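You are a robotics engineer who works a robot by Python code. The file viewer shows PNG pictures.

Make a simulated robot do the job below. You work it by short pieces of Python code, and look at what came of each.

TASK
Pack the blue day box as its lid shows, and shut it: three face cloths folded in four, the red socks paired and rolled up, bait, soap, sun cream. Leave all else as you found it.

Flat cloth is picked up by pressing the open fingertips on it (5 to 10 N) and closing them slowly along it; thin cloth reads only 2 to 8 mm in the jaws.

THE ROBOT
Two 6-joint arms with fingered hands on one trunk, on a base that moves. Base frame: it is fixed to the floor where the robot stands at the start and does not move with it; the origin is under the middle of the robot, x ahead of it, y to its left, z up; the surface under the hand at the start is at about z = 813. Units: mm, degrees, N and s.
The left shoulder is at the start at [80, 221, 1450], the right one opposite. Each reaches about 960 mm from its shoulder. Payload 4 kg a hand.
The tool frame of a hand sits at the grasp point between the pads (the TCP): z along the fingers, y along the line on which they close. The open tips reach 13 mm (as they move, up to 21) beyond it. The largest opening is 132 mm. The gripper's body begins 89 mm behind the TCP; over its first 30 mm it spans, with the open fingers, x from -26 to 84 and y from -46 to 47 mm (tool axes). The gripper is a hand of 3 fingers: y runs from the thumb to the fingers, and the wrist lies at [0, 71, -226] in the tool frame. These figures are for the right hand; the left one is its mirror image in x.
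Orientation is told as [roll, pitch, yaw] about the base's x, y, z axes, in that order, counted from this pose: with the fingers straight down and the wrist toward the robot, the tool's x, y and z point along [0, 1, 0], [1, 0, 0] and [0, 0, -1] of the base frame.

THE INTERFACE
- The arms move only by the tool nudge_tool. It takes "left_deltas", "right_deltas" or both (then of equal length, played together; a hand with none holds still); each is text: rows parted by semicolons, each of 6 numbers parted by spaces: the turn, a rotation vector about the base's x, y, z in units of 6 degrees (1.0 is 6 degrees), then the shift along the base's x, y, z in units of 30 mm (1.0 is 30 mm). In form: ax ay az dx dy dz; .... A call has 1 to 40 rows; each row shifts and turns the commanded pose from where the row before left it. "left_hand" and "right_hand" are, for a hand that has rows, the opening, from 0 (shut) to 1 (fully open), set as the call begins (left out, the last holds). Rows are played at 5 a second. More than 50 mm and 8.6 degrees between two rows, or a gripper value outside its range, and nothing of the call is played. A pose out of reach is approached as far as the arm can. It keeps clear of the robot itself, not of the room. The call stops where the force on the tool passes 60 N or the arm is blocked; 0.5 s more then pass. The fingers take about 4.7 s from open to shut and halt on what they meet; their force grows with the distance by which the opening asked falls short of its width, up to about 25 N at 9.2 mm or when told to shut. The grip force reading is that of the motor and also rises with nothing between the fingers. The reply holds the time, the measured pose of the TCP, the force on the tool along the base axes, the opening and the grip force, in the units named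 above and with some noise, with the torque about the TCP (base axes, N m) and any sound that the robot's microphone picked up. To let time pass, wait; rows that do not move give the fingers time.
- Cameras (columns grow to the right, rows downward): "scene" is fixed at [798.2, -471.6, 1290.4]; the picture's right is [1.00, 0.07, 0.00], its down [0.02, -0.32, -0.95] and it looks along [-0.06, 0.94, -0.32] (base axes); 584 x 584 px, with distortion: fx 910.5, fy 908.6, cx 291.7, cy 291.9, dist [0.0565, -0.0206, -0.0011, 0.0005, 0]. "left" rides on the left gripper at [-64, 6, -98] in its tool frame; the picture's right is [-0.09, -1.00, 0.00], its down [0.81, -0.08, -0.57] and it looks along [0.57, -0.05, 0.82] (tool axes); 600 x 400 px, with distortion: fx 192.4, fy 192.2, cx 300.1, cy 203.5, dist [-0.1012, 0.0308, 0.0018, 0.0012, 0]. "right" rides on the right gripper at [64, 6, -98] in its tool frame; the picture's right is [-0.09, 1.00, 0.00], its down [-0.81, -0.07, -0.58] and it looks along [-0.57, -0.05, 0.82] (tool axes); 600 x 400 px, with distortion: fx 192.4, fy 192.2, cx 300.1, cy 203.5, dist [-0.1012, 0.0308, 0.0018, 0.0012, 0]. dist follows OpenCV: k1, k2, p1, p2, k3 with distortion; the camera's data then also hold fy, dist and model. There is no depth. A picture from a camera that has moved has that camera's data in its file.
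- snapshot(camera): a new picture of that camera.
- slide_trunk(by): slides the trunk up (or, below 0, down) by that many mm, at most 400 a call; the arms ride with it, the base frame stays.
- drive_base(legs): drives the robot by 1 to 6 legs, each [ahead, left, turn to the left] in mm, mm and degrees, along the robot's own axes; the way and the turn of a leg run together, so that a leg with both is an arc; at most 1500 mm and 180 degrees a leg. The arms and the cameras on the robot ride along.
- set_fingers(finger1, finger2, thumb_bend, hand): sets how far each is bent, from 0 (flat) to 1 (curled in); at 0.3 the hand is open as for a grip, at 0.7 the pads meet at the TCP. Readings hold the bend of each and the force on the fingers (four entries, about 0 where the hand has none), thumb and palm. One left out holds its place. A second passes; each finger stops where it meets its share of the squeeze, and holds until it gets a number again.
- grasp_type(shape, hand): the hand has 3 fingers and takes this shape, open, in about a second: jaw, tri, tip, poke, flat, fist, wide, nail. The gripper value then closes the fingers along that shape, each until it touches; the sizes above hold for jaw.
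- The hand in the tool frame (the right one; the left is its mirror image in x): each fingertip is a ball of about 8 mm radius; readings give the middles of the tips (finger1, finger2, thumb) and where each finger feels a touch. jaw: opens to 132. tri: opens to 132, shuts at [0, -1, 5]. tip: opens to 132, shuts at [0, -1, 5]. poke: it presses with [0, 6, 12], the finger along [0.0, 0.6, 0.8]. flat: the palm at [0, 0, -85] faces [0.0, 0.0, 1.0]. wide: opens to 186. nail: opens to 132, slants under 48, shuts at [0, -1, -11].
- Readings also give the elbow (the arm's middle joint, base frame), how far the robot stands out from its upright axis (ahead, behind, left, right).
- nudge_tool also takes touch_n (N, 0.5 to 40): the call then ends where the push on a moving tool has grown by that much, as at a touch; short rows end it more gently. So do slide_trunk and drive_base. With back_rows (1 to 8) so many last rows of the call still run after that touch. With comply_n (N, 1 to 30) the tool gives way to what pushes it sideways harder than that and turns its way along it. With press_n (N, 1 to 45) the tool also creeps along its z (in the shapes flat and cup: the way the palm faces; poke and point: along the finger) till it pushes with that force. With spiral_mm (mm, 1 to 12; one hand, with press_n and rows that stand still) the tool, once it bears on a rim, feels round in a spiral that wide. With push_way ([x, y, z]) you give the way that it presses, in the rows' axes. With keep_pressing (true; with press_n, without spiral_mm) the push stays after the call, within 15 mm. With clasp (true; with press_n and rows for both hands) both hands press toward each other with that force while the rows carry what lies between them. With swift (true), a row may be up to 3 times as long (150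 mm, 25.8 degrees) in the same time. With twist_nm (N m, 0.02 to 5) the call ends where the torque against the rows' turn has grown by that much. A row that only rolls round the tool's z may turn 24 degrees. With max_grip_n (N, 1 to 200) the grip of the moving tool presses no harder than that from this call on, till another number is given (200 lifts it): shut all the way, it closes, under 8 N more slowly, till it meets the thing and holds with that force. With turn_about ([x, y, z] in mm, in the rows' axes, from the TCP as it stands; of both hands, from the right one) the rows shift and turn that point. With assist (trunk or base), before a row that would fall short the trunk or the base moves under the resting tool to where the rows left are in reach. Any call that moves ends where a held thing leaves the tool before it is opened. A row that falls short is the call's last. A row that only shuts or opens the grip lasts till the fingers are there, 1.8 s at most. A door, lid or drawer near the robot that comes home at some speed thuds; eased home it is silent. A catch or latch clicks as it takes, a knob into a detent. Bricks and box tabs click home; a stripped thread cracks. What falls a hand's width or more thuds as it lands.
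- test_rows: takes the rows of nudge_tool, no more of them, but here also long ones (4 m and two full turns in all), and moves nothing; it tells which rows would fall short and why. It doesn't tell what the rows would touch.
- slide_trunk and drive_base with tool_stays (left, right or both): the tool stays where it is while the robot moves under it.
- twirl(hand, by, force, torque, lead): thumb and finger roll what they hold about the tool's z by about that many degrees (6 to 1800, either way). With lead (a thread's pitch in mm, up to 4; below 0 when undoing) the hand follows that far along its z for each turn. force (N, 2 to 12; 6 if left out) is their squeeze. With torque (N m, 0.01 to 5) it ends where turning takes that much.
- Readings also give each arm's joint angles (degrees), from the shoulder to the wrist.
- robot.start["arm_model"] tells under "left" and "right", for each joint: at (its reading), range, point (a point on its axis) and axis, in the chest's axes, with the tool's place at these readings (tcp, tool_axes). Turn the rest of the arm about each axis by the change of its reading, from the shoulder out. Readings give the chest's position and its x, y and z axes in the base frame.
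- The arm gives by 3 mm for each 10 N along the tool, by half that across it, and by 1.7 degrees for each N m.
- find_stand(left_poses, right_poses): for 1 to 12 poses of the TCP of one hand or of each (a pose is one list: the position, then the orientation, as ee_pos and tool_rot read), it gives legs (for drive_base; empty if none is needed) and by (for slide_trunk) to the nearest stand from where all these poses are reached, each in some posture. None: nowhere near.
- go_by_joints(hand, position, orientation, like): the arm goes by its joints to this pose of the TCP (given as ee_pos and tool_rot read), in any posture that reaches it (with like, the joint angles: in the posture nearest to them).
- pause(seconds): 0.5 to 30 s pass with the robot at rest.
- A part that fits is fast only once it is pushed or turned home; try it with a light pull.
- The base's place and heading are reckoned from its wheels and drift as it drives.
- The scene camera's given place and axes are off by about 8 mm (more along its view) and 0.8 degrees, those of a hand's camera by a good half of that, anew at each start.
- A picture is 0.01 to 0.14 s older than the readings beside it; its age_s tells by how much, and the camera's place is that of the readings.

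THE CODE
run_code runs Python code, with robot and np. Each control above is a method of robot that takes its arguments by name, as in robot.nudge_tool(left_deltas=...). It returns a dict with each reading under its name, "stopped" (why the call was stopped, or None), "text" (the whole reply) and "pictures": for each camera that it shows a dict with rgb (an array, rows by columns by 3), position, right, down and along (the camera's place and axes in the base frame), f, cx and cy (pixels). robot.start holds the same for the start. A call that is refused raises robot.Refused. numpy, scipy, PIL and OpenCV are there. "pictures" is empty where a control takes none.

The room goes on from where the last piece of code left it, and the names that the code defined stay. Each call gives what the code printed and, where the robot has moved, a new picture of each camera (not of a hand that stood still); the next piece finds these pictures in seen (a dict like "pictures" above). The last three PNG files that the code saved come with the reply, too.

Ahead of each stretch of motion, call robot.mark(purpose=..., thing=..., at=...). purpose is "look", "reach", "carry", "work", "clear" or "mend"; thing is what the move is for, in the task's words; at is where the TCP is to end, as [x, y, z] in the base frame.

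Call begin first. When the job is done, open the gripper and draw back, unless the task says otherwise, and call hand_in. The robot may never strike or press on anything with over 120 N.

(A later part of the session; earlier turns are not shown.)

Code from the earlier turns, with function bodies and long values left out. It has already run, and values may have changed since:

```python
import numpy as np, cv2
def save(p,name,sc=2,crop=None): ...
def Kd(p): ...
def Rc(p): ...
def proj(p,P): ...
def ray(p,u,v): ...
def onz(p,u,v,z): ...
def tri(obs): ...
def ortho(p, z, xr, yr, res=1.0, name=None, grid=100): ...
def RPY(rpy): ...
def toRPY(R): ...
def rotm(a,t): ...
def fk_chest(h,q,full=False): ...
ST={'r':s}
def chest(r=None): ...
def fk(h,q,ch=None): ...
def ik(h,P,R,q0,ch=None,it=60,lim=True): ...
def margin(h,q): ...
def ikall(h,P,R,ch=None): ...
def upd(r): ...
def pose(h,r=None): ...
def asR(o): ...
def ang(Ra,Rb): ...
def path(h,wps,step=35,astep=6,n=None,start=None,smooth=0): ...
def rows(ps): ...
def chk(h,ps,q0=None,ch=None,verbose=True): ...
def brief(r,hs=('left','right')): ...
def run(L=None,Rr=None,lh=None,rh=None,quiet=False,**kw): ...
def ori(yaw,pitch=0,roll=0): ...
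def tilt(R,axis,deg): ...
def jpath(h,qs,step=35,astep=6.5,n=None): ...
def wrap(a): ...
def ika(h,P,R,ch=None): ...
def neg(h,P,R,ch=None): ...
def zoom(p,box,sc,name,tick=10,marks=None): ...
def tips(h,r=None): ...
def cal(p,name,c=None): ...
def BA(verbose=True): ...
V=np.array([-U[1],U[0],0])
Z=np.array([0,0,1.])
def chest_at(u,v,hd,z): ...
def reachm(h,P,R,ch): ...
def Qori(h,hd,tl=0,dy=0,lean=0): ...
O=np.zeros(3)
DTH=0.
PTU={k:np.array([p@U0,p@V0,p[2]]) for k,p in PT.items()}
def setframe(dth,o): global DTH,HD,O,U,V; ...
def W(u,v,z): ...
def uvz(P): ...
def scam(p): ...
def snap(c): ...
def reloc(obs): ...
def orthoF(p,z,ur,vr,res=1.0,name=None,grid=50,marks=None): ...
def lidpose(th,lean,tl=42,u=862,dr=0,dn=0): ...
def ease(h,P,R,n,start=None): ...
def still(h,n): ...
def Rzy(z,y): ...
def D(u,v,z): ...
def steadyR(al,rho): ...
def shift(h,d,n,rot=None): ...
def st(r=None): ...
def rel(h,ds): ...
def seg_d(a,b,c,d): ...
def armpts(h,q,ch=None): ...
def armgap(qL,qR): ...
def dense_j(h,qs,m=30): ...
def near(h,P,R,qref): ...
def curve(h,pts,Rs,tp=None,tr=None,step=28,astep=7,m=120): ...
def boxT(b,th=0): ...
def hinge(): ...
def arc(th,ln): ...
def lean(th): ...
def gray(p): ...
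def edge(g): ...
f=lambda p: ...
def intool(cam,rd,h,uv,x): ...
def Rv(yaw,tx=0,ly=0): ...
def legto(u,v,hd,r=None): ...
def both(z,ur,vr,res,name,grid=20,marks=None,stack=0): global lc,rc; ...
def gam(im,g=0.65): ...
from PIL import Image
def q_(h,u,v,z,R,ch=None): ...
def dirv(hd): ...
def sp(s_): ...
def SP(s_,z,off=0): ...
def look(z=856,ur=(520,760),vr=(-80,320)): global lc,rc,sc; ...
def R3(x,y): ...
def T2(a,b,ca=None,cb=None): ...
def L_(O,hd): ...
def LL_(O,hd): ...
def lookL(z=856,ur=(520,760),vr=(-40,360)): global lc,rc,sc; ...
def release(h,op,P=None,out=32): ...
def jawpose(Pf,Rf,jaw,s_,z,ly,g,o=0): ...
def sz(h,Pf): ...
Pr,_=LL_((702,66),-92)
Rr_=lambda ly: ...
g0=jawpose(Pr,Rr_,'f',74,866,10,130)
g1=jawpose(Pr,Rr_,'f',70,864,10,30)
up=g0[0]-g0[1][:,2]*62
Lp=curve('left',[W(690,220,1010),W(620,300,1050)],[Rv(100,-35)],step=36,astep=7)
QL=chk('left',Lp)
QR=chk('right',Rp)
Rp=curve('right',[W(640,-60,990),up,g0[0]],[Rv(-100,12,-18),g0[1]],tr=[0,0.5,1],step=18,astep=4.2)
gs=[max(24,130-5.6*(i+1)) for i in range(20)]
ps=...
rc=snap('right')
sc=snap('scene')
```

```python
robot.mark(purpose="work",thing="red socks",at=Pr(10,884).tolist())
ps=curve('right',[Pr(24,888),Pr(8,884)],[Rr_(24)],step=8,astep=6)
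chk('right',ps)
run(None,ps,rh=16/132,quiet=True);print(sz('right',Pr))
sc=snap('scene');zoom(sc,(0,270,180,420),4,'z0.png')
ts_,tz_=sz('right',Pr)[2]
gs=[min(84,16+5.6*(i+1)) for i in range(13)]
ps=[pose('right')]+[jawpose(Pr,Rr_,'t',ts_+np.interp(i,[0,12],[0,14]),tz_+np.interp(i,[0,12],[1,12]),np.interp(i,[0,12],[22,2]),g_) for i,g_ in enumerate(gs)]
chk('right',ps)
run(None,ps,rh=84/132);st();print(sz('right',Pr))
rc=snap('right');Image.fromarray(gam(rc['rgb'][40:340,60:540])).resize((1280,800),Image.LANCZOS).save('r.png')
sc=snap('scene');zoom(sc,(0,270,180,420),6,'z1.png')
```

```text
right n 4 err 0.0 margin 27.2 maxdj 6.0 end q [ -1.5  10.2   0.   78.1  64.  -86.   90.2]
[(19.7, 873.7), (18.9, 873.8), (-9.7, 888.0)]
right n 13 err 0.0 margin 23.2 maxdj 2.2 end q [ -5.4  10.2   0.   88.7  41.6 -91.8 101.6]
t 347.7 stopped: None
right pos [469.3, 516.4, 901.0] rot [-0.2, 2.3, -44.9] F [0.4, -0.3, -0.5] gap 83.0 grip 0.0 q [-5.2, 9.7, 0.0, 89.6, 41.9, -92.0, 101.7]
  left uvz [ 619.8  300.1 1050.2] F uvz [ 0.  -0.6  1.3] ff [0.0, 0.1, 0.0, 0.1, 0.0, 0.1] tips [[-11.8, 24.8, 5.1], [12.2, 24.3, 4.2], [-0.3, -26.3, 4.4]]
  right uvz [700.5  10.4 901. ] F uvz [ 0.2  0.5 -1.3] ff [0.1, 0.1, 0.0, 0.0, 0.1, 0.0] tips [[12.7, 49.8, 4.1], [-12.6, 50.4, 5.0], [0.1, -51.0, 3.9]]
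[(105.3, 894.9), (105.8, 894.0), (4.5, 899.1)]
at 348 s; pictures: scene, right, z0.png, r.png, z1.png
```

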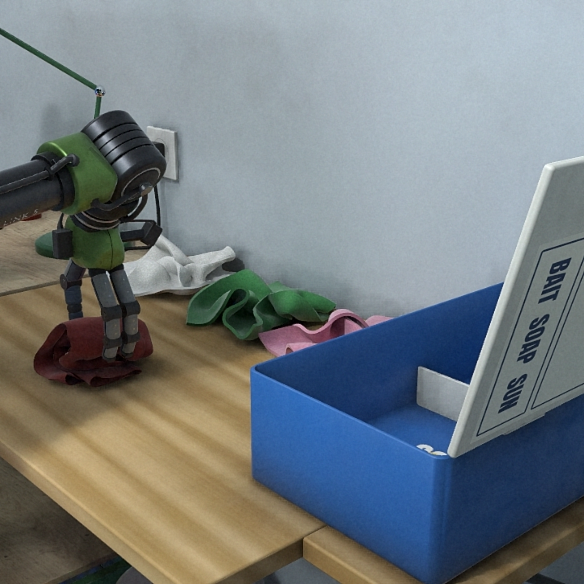

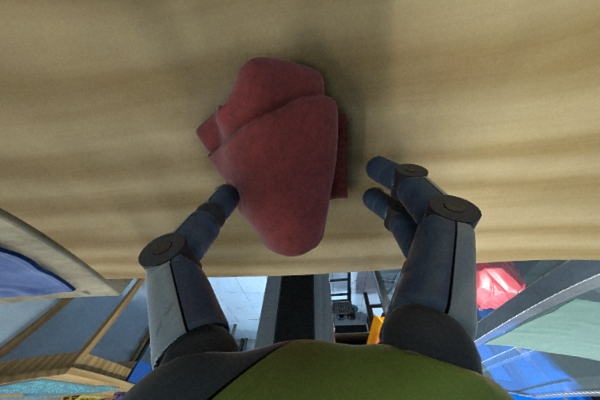

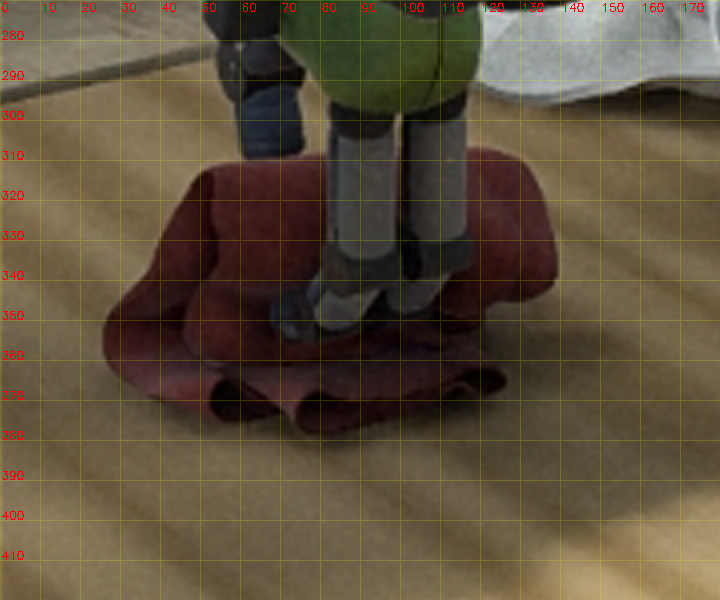

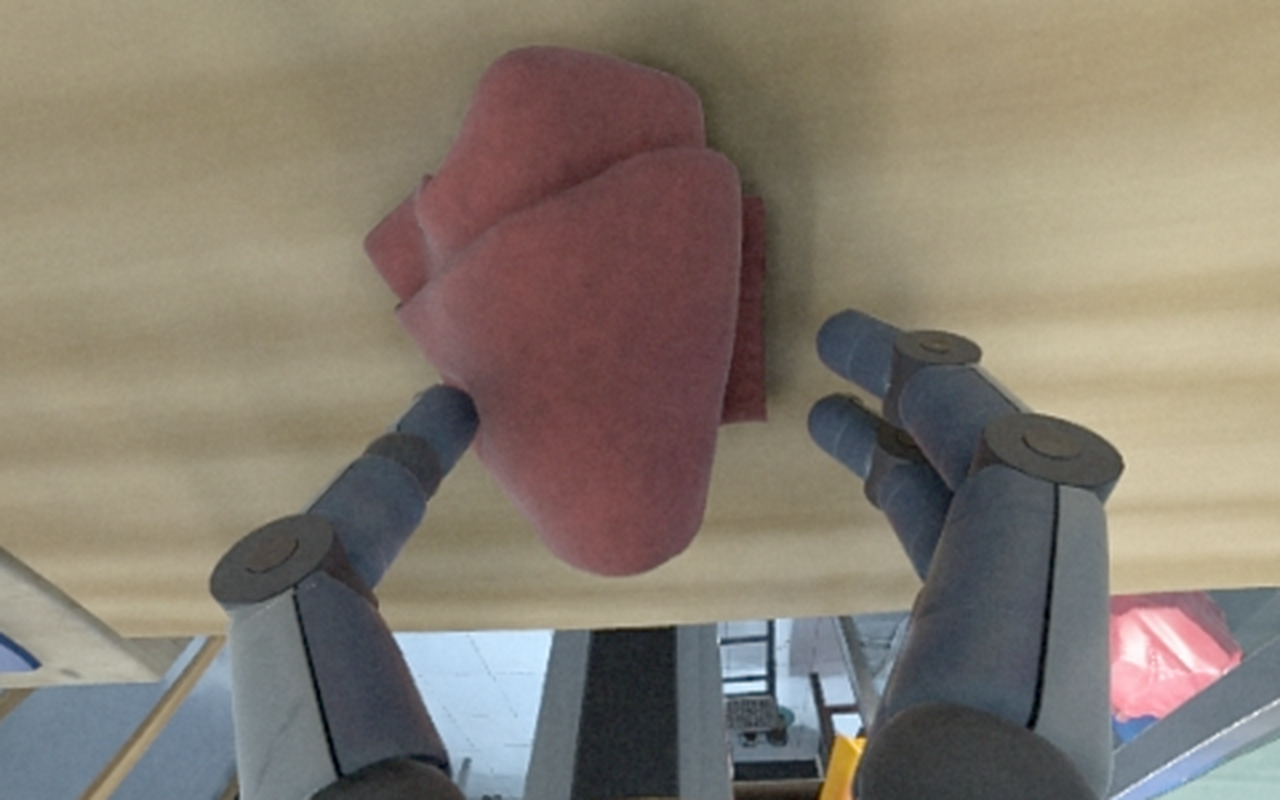

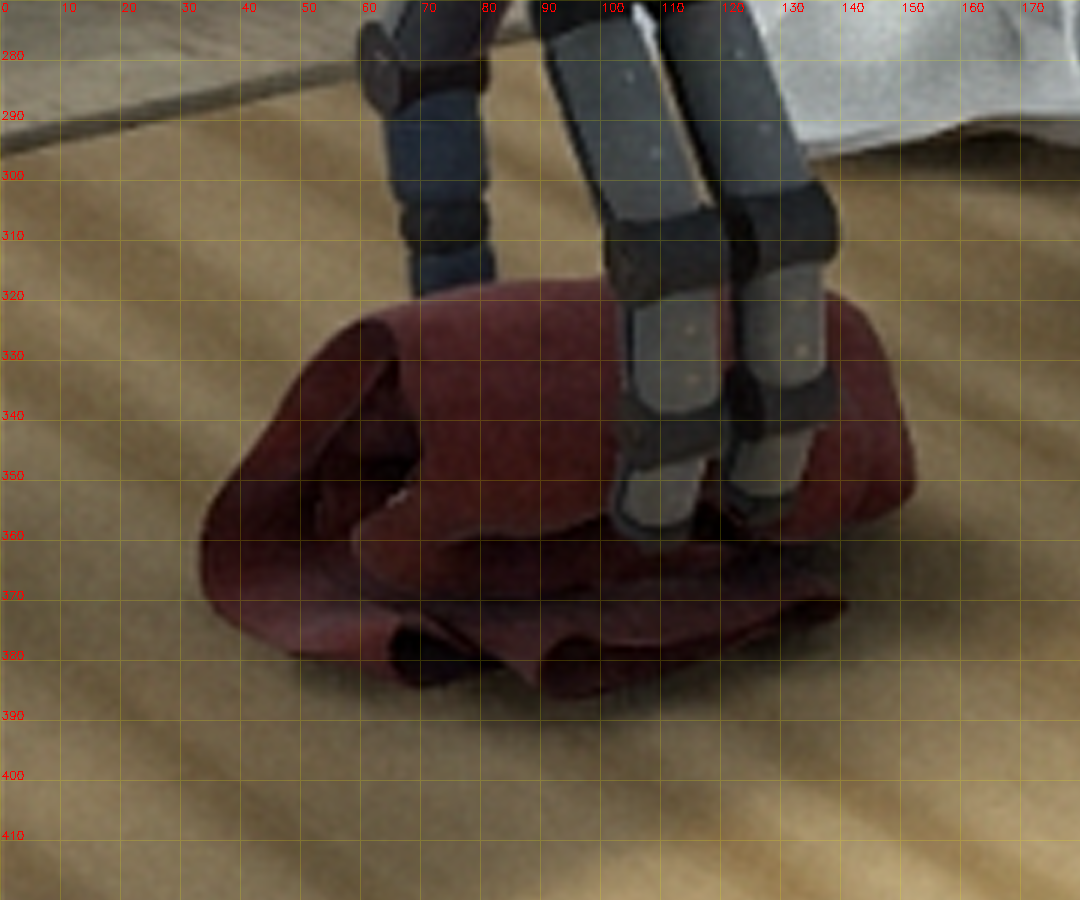

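```python
import inspect
st()
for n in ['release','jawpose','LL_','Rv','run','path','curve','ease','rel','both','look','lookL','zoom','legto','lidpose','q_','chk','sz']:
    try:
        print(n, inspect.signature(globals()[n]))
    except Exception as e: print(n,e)
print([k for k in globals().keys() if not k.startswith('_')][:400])
from PIL import Image
for c in ['scene','right','left']:
    p=snap(c)
    Image.fromarray(p['rgb']).save(f'/tmp/{c}.png')
```

```text
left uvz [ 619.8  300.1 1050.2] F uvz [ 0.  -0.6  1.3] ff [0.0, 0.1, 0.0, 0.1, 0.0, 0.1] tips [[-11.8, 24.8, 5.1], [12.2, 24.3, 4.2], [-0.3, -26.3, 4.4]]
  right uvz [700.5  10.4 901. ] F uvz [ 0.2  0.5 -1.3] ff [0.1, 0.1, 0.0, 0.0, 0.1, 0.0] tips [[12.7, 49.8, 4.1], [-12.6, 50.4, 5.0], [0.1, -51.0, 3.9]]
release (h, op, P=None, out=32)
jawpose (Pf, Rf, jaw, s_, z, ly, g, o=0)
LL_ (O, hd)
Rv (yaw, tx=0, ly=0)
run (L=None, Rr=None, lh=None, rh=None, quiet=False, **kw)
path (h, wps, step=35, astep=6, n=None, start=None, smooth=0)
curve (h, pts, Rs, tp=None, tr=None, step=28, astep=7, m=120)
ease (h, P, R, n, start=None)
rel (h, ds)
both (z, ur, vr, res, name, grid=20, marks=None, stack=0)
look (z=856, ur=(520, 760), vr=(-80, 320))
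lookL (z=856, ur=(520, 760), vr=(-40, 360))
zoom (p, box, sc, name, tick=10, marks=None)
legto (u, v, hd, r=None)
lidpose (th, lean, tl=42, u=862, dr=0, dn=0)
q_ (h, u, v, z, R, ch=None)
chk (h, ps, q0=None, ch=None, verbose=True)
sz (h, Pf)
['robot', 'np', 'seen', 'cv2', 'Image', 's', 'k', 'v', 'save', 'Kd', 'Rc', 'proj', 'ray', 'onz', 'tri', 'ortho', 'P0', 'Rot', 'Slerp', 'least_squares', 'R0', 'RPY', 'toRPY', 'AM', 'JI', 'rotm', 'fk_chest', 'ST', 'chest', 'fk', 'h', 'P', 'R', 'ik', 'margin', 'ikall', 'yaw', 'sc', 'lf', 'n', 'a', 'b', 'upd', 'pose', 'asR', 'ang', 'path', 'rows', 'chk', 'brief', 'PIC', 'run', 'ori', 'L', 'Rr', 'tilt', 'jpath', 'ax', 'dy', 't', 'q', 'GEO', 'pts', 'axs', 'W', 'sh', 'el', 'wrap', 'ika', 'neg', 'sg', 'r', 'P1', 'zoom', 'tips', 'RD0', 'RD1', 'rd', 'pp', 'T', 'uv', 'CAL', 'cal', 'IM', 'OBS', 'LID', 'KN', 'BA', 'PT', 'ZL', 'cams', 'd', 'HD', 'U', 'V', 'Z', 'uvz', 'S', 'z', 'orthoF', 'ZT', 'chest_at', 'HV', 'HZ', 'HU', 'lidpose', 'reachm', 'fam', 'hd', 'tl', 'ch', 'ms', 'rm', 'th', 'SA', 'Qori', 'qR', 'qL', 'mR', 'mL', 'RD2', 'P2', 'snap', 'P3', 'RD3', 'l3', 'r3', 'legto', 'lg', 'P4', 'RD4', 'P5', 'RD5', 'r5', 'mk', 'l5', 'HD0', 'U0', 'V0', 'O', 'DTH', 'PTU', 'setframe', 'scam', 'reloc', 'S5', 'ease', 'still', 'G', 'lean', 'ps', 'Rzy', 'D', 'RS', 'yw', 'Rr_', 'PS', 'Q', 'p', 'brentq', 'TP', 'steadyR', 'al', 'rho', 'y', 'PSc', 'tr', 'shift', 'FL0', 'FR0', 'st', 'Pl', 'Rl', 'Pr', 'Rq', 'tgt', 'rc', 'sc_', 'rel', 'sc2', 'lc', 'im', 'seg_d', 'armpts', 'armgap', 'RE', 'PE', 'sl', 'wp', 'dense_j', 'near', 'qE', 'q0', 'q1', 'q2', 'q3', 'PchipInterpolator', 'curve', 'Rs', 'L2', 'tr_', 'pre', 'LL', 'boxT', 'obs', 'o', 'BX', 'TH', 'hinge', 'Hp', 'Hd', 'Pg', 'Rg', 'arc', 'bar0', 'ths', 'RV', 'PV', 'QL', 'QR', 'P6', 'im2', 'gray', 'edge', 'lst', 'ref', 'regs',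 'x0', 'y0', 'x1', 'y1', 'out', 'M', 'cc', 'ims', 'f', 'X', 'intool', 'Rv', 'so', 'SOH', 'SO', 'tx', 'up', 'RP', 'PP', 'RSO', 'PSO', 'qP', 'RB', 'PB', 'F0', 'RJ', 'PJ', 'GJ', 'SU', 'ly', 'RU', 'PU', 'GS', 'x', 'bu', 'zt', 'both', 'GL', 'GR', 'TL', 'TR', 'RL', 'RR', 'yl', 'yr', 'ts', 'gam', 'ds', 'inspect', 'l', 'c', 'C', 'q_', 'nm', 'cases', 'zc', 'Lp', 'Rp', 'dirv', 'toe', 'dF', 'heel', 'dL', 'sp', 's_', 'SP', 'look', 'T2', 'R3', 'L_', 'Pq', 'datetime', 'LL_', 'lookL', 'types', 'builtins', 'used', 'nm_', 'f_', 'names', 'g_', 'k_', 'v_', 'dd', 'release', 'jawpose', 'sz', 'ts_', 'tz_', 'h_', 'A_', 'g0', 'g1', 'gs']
at 348 s; pictures: scene.png, right.png, left.png
```

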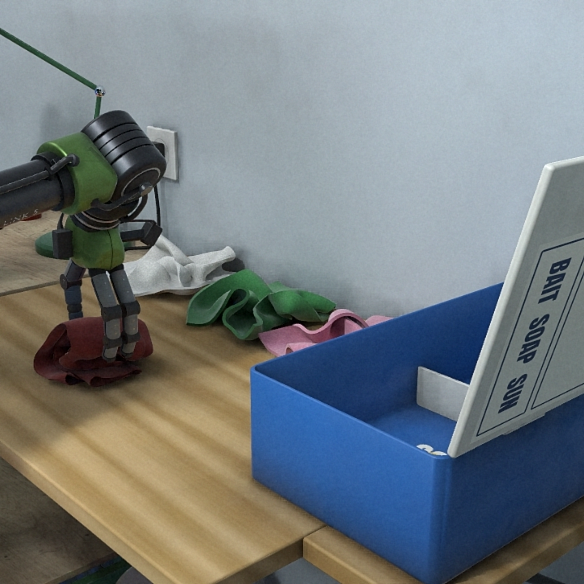

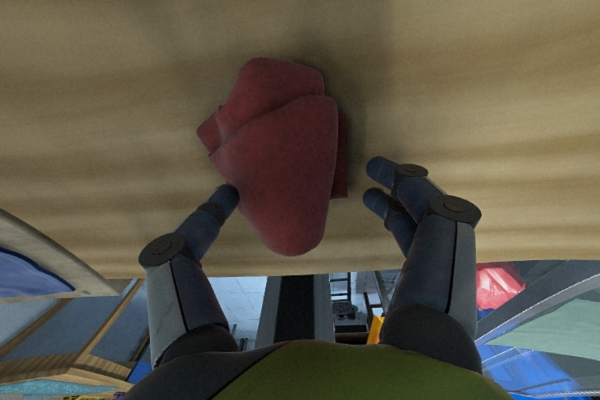

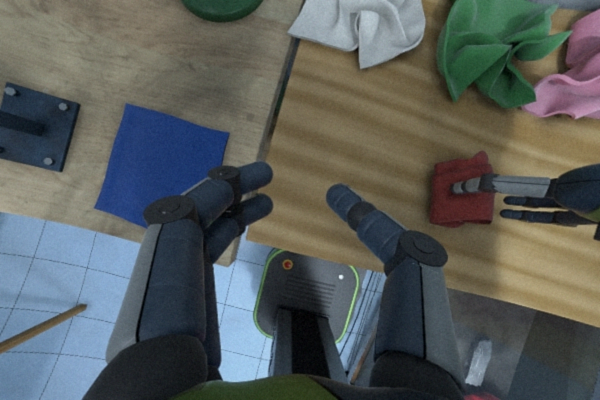

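```python
sc=snap('scene');rc=snap('right');lc=snap('left')
zoom(sc,(10,290,190,410),6,'z1.png')
zoom(rc,(170,40,420,280),4,'z2.png',tick=20)
zoom(lc,(400,130,540,250),7,'z3.png')
```

```text
at 348 s; pictures: z1.png, z2.png, z3.png
```

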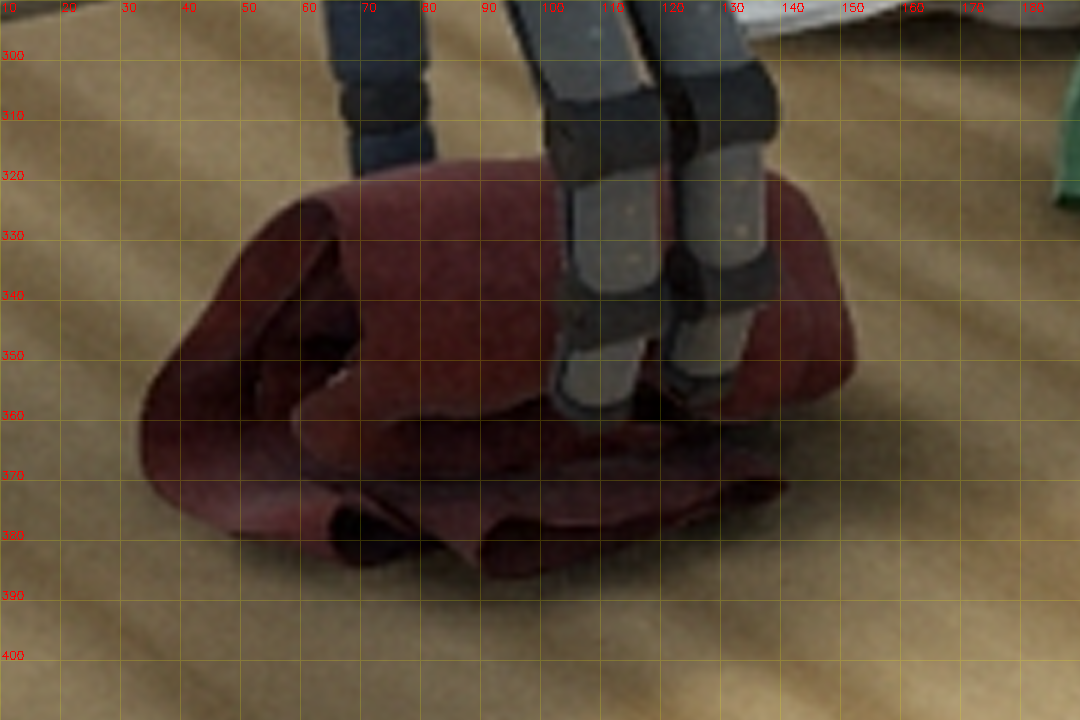

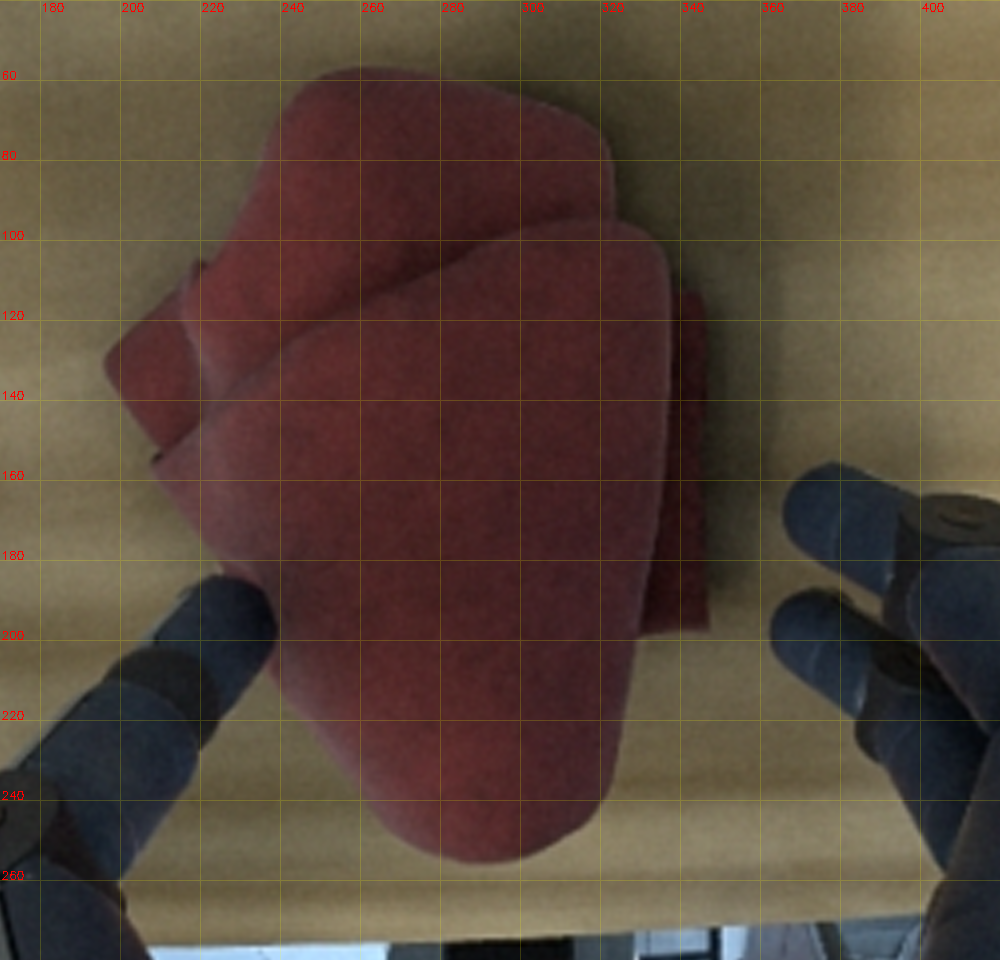

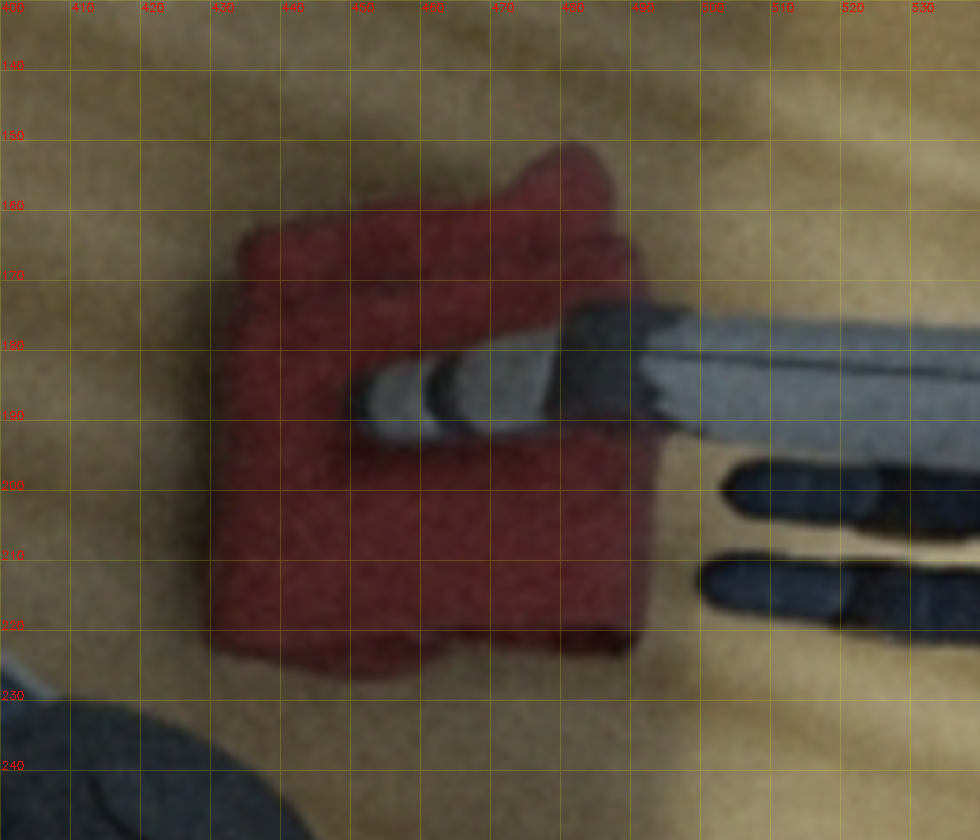

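```python
print(sz('right',Pr), uvz(Pr(0,0)), uvz(Pr(100,0)))
# silhouette rays at u=700 from left cam
for nm,c,px in [('Lrear',lc,(430.5,195)),('Lfront',lc,(493,197)),('Rrear',rc,(232,185)),('Rfront',rc,(334,160)),('Rcuff',rc,(346,160))]:
    r_=ray(c,*px);p0=np.array(c['position'])
    print(nm,[uvz(p0+r_*(z_-p0[2])/r_[2]).round(0).tolist() for z_ in(850,865,880,895,910)])
print(ST['r']['chest position'] if 'chest position' in ST['r'] else list(ST['r'].keys()))
chA=chest_at(245,-100,50.4,1470)
for v_ in(-380,-417,-450):
  for z_ in (900,1000,1120):
    print(v_,z_,[q_('right',831,v_,z_,Rv(-90,tx_,ly_),chA) for tx_,ly_ in((0,0),(15,0))])
```

```text
[(105.3, 894.9), (105.8, 894.0), (4.5, 899.1)] [702.  66.   0.] [698.5 -33.9   0. ]
Lrear [[691.0, 67.0, 850.0], [688.0, 78.0, 865.0], [684.0, 90.0, 880.0], [680.0, 101.0, 895.0], [677.0, 112.0, 910.0]]
Lfront [[721.0, -59.0, 850.0], [716.0, -42.0, 865.0], [711.0, -25.0, 880.0], [706.0, -8.0, 895.0], [701.0, 10.0, 910.0]]
Rrear [[686.0, 78.0, 850.0], [694.0, 71.0, 865.0], [702.0, 63.0, 880.0], [709.0, 55.0, 895.0], [717.0, 47.0, 910.0]]
Rfront [[700.0, -17.0, 850.0], [706.0, -16.0, 865.0], [713.0, -14.0, 880.0], [719.0, -13.0, 895.0], [726.0, -12.0, 910.0]]
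Rcuff [[699.0, -27.0, 850.0], [705.0, -25.0, 865.0], [712.0, -23.0, 880.0], [718.0, -20.0, 895.0], [725.0, -18.0, 910.0]]
[40.0, 199.6, 1470.3]
-380 900 [([18, 21, 0, 74, 40, -104, 82], 11), ([20, 11, 0, 86, 43, -96, 73], 19)]
-380 1000 [([18, 23, 0, 88, 43, -116, 93], -1), ([20, 14, 0, 100, 45, -107, 84], 8)]
-380 1120 [([18, 30, 0, 98, 51, -127, 107], -12), ([20, 22, 0, 110, 51, -120, 99], -5)]
-417 900 [([22, 23, 0, 72, 39, -105, 78], 10), ([25, 13, 0, 84, 43, -98, 69], 17)]
-417 1000 [([22, 24, 0, 86, 43, -117, 89], -2), ([25, 16, 0, 97, 45, -110, 80], 5)]
-417 1120 [([22, 31, 0, 96, 51, -129, 104], -14), ([25, 24, 0, 107, 52, -122, 95], -7)]
-450 900 [([26, 25, 0, 68, 38, -107, 74], 8), ([28, 16, 0, 81, 43, -100, 66], 15)]
-450 1000 [([26, 26, 0, 83, 43, -119, 86], -4), ([28, 18, 0, 94, 46, -111, 77], 4)]
-450 1120 [([26, 33, 0, 93, 51, -130, 101], -15), ([28, 25, 0, 105, 53, -123, 92], -8)]
at 348 s; pictures: none, as the robot has not moved
```

```python
robot.mark(purpose='reach',thing='red socks (rolled pair)',at=Pr(35,888).tolist())
ps=[pose('right'),jawpose(Pr,Rr_,'t',-3,897,-2,88),jawpose(Pr,Rr_,'t',-12,888,-7,93),jawpose(Pr,Rr_,'t',-19,876,-14,96),jawpose(Pr,Rr_,'t',-20,866,-20,96),jawpose(Pr,Rr_,'t',-19,863,-22,96)]
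for p_ in ps: print(uvz(p_[0]))
Q=chk('right',ps);print(armgap(np.array(ST['r']['left_joint angles']),Q[-1]))
r=run(None,ps,rh=0.73,quiet=True);print(r['stopped'],sz('right',Pr),r['right_finger_gap'])
Pa,Ra=pose('right');Pb=Pr(41,899)
ps=[(Pa+(Pb-Pa)*np.array([1,1,0])*t+Z*(Pb-Pa)[2]*t**2,Ra) for t in np.linspace(0,1,14)]
r=run(None,ps,rh=0.0,max_grip_n=8);print(sz('right',Pr));st()
sc=snap('scene');rc=snap('right');lc=snap('left')
zoom(sc,(10,280,190,400),6,'z1.png')
```

```text
[700.5  10.4 901. ]
[700.3  15.9 902.6]
[700.5  23.1 898.5]
[700.8  30.3 893.5]
[700.9  33.4 889.1]
[700.9  33.3 887.9]
right n 5 err 0.0 margin 23.3 maxdj 7.3 end q [-19.9  15.1   0.   81.9  16.7 -90.2 113. ]
247.5309007718573
None [(85.8, 905.8), (86.4, 905.3), (-18.4, 863.1)] 94.5
t 356.5 stopped: None
right pos [458.4, 525.9, 898.7] rot [0.1, -22.2, -44.6] F [0.8, 1.4, 0.2] gap 6.5 grip 7.9 q [-19.1, 13.8, 0.0, 85.8, 16.5, -92.7, 112.8]
[(51.7, 895.1), (49.8, 896.1), (25.0, 886.6)]
  left uvz [ 619.8  300.2 1050.2] F uvz [ 0.1 -0.2  1.3] ff [0.1, 0.0, 0.1, 0.0, 0.0, 0.1] tips [[-11.8, 24.8, 5.1], [12.2, 24.3, 4.2], [-0.3, -26.3, 4.4]]
  right uvz [700.1  24.8 898.7] F uvz [ 1.8  1.3 -0.6] ff [0.0, 0.0, 0.1, 0.0, 0.1, 0.0] tips [[11.6, 8.4, 7.3], [-11.3, 6.9, 5.6], [0.1, -19.6, 5.1]]
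at 357 s; pictures: scene, right, z1.png
```

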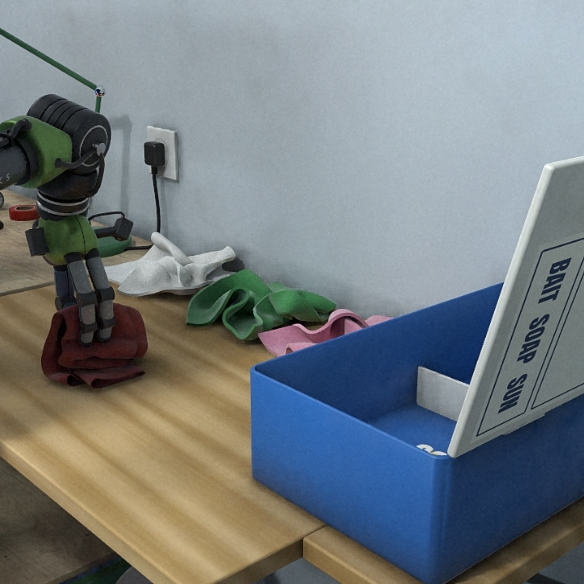

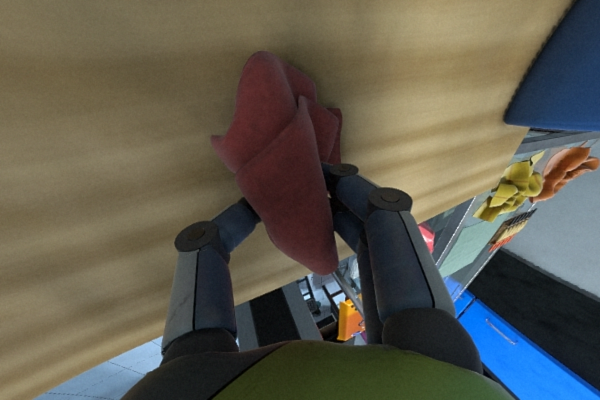

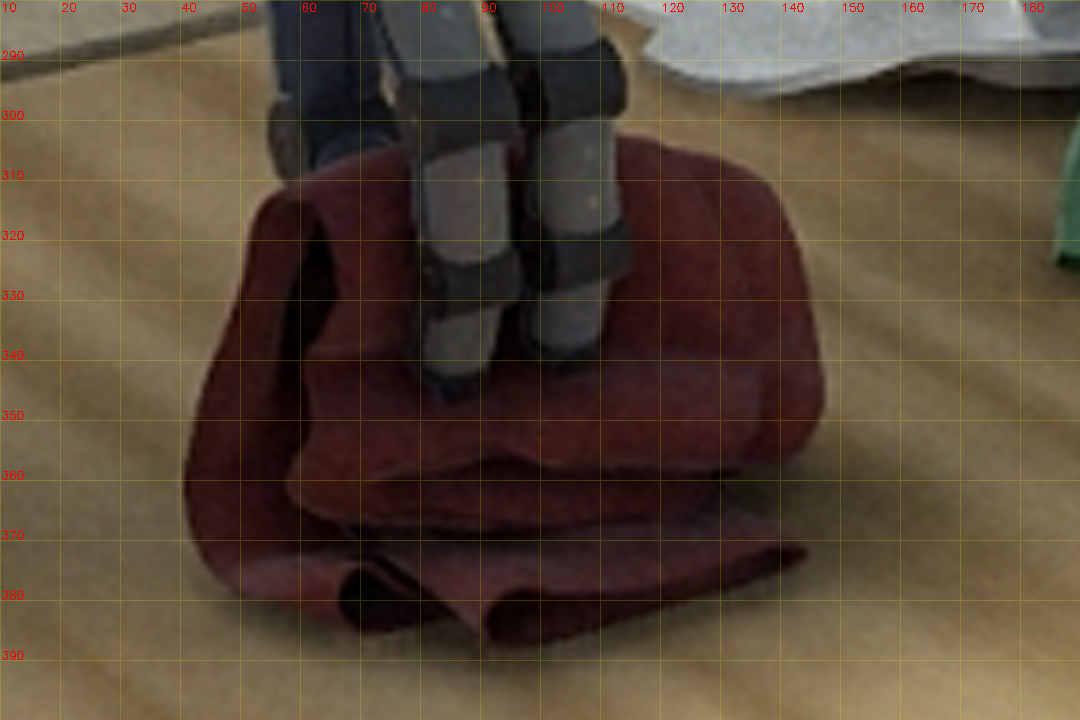

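```python
tgt=W(715,-20,1020)
robot.mark(purpose='carry',thing='red socks (rolled pair)',at=tgt.tolist())
ps=curve('right',[Pr(45,915),Pr(54,950),tgt],[Rr_(-10),Rv(-90,8,0)],step=16,astep=5)
Q=chk('right',ps)
r=run(None,ps);st()
sc=snap('scene');rc=snap('right');lc=snap('left')
zoom(sc,(20,170,260,370),4,'z1.png')
zoom(lc,(400,100,600,260),5,'z3.png')
```

```text
right n 9 err 0.0 margin 10.7 maxdj 3.2 end q [  -2.6   11.9    0.   106.8   41.1 -104.3  105.6]
t 358.9 stopped: None
right pos [502.3, 506.6, 1019.8] rot [7.7, -0.1, -42.5] F [0.3, -0.7, -1.3] gap 6.5 grip 8.2 q [-2.5, 11.6, 0.0, 107.6, 41.3, -104.9, 105.7]
  left uvz [ 619.9  299.9 1050.3] F uvz [-0.1 -0.4  1.2] ff [0.0, 0.0, 0.0, 0.0, 0.0, 0.0] tips [[-11.8, 24.8, 5.1], [12.2, 24.3, 4.2], [-0.3, -26.3, 4.4]]
  right uvz [ 715.7  -20.5 1019.8] F uvz [-0.1  0.3 -2.1] ff [0.0, 0.0, 0.1, 0.0, 0.1, 0.0] tips [[12.0, 9.7, 6.2], [-12.1, 6.0, 6.2], [0.1, -19.6, 5.1]]
at 361 s; pictures: scene, right, z1.png, z3.png
```

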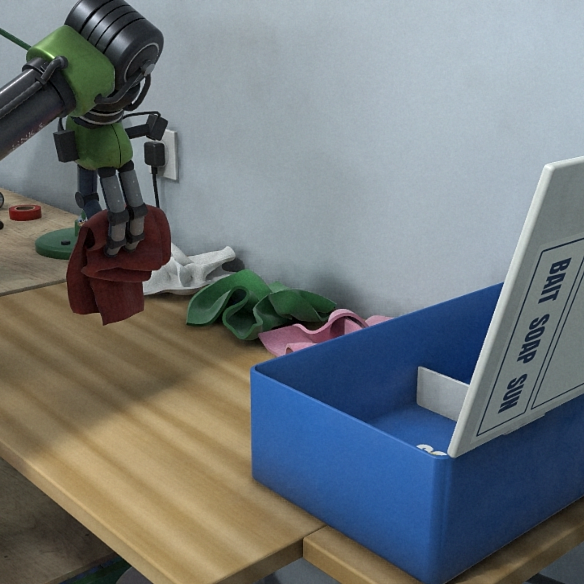

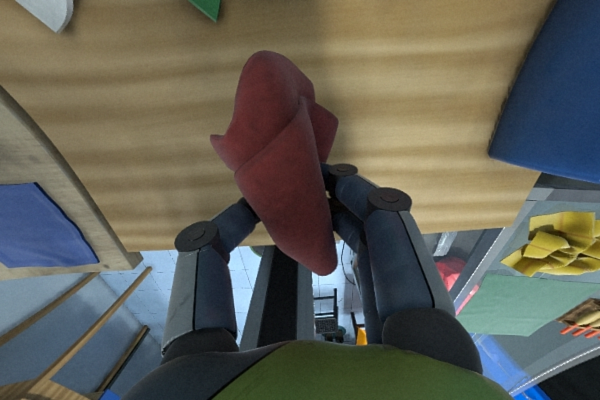

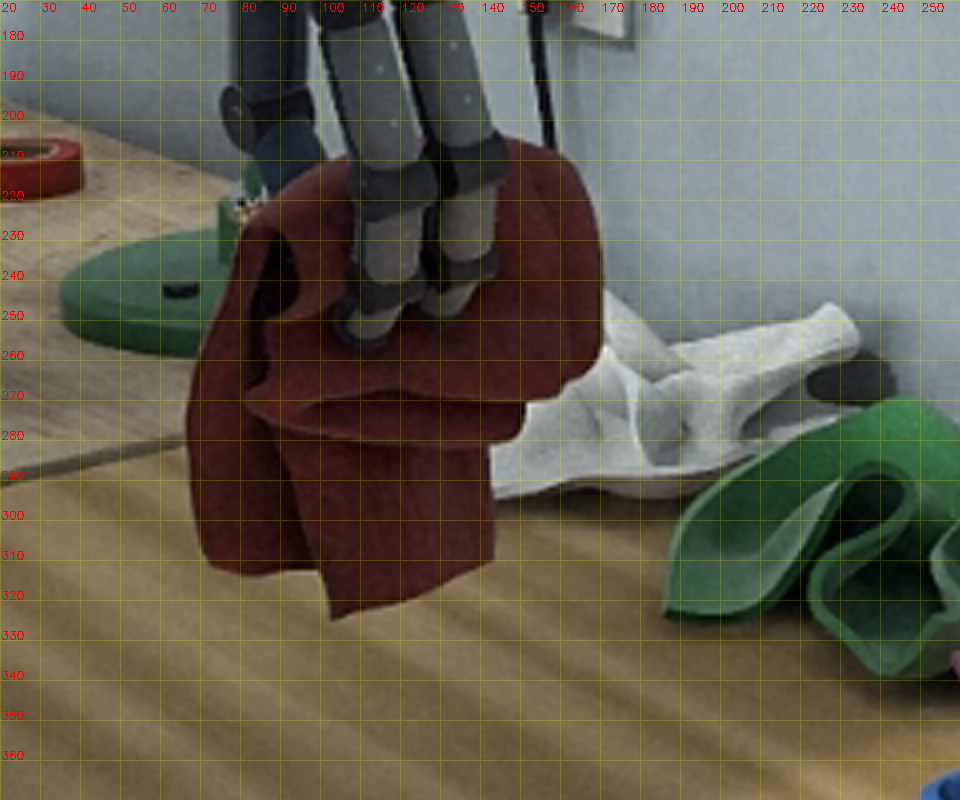

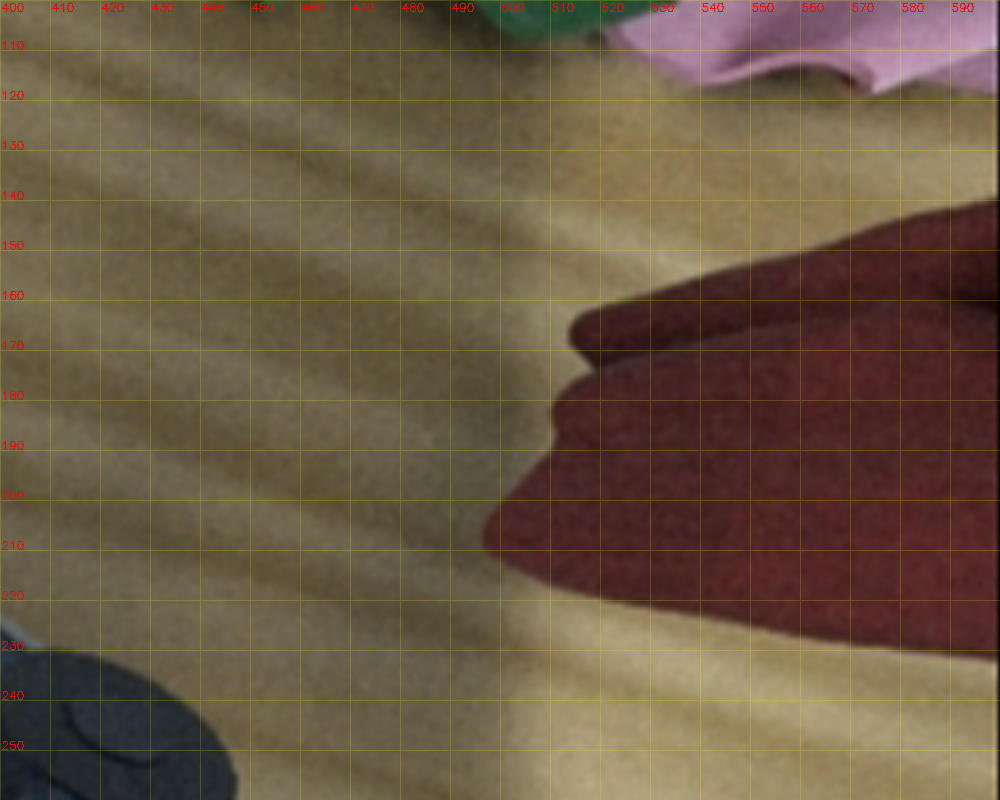

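```python
def onv(p,x_,y_,v_):
    r_=ray(p,x_,y_);p0=np.array(p['position']);a_=uvz(p0);t=(v_-a_[1])/(r_@V);return uvz(p0+t*r_)
for px in[(102,324),(143,309),(72,312),(82,271),(150,278),(170,245),(145,205),(85,228)]:
    print(px,onv(sc,*px,-15).round(0),onv(sc,*px,-40).round(0))
def mm(h,u,v,z,R,ch):
    o=q_(h,u,v,z,R,ch);return '  --' if o is None else '%4d'%o[1]
for bu_,zt_ in((245,1470),(245,1587),(200,1530)):
    ch_=chest_at(bu_,-100,50.4,zt_);print('base u',bu_,'trunk',zt_)
    for h_,yw_ in(('left',90),('right',-90),('left',0),('right',0)):
        print(h_,yw_,'   v=300..-400')
        for u_ in(950,880,800,700,600):
            print('  ',u_,''.join(mm(h_,u_,v_,867,Rv(yw_),ch_) for v_ in(300,200,100,0,-100,-200,-300,-400)))
```

```text
(102, 324) [696. -15. 921.] [682. -40. 931.]
(143, 309) [753. -15. 926.] [737. -40. 936.]
(72, 312) [660. -15. 945.] [647. -40. 954.]
(82, 271) [676. -15. 990.] [662. -40. 998.]
(150, 278) [765. -15. 963.] [749. -40. 972.]
(170, 245) [796. -15. 998.] [ 779.  -40. 1007.]
(145, 205) [ 763.  -15. 1053.] [ 747.  -40. 1059.]
(85, 228) [ 684.  -15. 1039.] [ 670.  -40. 1046.]
base u 245 trunk 1470
left 90    v=300..-400
   950   --  --  --  --  --  --  --  --
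   880   --  24  28  34  39  --  --  --
   800   12  15  21  28  37  46  29  --
   700    2   8  16  26  35  43  48  33
   600   -5   3  15  27  38  45  37  33
right -90    v=300..-400
   950   --  --  --  --  --  --  --  --
   880   --  --  --  34  40  31  25  20
   800   --  --  44  44  35  26  19  12
   700   --  44  46  43  34  25  15   6
   600   27  30  35  43  38  27  14   1
left 0    v=300..-400
   950   --  --  --  --  --  --  --  --
   880   --  --  --  --  --  --  --  --
   800   -2  -8  -9  -6   3  --  --  --
   700  -13 -17 -18 -16 -10  -1  --  --
   600  -15 -20 -21 -18 -12  -5   5  --
right 0    v=300..-400
   950   --  --  --  --  --  --  --  --
   880   --  --  --  --  --  --   8  --
   800   --  --  --  --  -3 -10 -12 -11
   700   --  --  11  -4 -12 -17 -19 -18
   600   --  --   4  -6 -13 -18 -21 -20
base u 245 trunk 1587
left 90    v=300..-400
   950   --  --  --  --  --  --  --  --
   880   --  --  --  --  --  --  --  --
   800   --  31  39  40  29  --  --  --
   700   21  25  32  41  51  50  --  --
   600   13  19  30  42  53  58  52  --
right -90    v=300..-400
   950   --  --  --  --  --  --  --  --
   880   --  --  --  --  --  --  --  --
   800   --  --  --  15  42  44  36  31
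   700   --  --  35  57  50  40  30  23
   600   --  24  48  56  54  42  29  17
left 0    v=300..-400
   950   --  --  --  --  --  --  --  --
   880   --  --  --  --  --  --  --  --
   800   --  --  --  --  --  --  --  --
   700   11   5   4   7  16  --  --  --
   600    4   0  -1   2   7  16  --  --
right 0    v=300..-400
   950   --  --  --  --  --  --  --  --
   880   --  --  --  --  --  --  --  --
   800   --  --  --  --  --  --  --  --
   700   --  --  --  --  11   4   2   3
   600   --  --  --  14   6   1  -1   0
base u 200 trunk 1530
left 90    v=300..-400
   950   --  --  --  --  --  --  --  --
   880   --  --  --  --  --  --  --  --
   800   --  30  34  41  33  --  --  --
   700   15  19  26  34  43  53  30  --
   600    7  13  23  34  44  52  49  27
right -90    v=300..-400
   950   --  --  --  --  --  --  --  --
   880   --  --  --  --  --  --  --  --
   800   --  --  --  26  46  37  30  26
   700   --  --  43  51  42  33  24  17
   600   --  40  46  52  44  33  22  11
left 0    v=300..-400
   950   --  --  --  --  --  --  --  --
   880   --  --  --  --  --  --  --  --
   800   --  --  --  --  --  --  --  --
   700    2  -3  -4  -1   7  --  --  --
   600   -5  -9 -10  -8  -2   7  --  --
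right 0    v=300..-400
   950   --  --  --  --  --  --  --  --
   880   --  --  --  --  --  --  --  --
   800   --  --  --  --  --  --  --  --
   700   --  --  --  --   2  -4  -6  -5
   600   --  --  19   4  -3  -8 -11 -10
at 361 s; pictures: none, as the robot has not moved
```

```python
lg=legto(245,-100,50.4);print(lg)
robot.mark(purpose='carry',thing='red socks (rolled pair)',at=W(791,-202,1020).tolist())
r=upd(robot.drive_base(legs=[lg]));print(r['stopped'],r['robot x, y, heading'],r['time']);st()
sc=snap('scene');rc=snap('right');lc=snap('left')
print(PTU if isinstance(PTU,dict) else type(PTU))
Image.fromarray(gam(lc['rgb'])).resize((1200,800),Image.LANCZOS).save('l.png')
Image.fromarray(gam(rc['rgb'])).resize((1200,800),Image.LANCZOS).save('r.png')
print(DTH,O)
```

```text
[65.0, -213.6, 3.0]
None [241.9, 106.5, 50.4] 363.8
  left uvz [ 678.   112.6 1050.1] F uvz [0.  0.  1.4] ff [0.0, 0.1, 0.0, 0.0, 0.0, 0.0] tips [[-11.8, 24.8, 5.1], [12.2, 24.3, 4.2], [-0.3, -26.3, 4.4]]
  right uvz [ 792.4 -201.3 1020.2] F uvz [ 0.   0.3 -2. ] ff [0.0, 0.0, 0.0, 0.0, 0.0, 0.0] tips [[12.0, 9.7, 6.2], [-12.1, 6.0, 6.2], [0.1, -19.6, 5.1]]
{'A': array([ 691.3, -355.3,  973.9]), 'B': array([ 691.4, -508.8,  973.7]), 'C': array([ 750.8, -355.6,  973.8]), 'D': array([ 750.6, -509. ,  973.8]), 'E': array([ 759. , -355.6,  973.8]), 'F': array([ 759.1, -509.1,  973.7]), 'G': array([ 904.8, -356. ,  973.6]), 'H': array([ 904.3, -509.2,  973.6]), 'I': array([1059.9, -356.2,  973.8]), 'hn': array([ 825.5, -320.1,  973.7]), 'hf': array([ 926.4, -319.6,  973.8]), 'tj': array([ 649.7, -411.8,  848.1]), 'y1': array([ 530.5, -487. ,  813.4]), 'y2': array([ 542.6, -664.1,  813.7]), 'y3': array([ 403.6, -477.6,  811.7]), 'g1': array([ 365.9, -461.3,  813.3]), 'g2': array([ 319.4, -739.2,  814.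 ]), 'g3': array([  62.5, -699.7,  813.8]), 'o1': array([ 523.5, -733. ,  822.4]), 's1a': array([595.9, -71.1, 853.6]), 's1b': array([559.9, -45.3, 854.3]), 's2c': array([745.1, 283.2, 856.2]), 's2d': array([813.5, 304.5, 857.5]), 's2a': array([718.5, -88.1, 854.6]), 'sun': array([ 661.3, -102.1,  925.8]), 'bait': array([ 599. , -345.5,  891.7]), 'so1': array([ 886.9, -144.3,  875.4]), 'so2': array([ 867.6, -182.5,  874.3]), 'so3': array([ 803.5, -149.6,  874.7]), 'so4': array([ 823.6, -111.9,  875.4])}
0.7199982115438543 [ 1.2 -4.9  0. ]
at 365 s; pictures: scene, right, left, l.png, r.png
```

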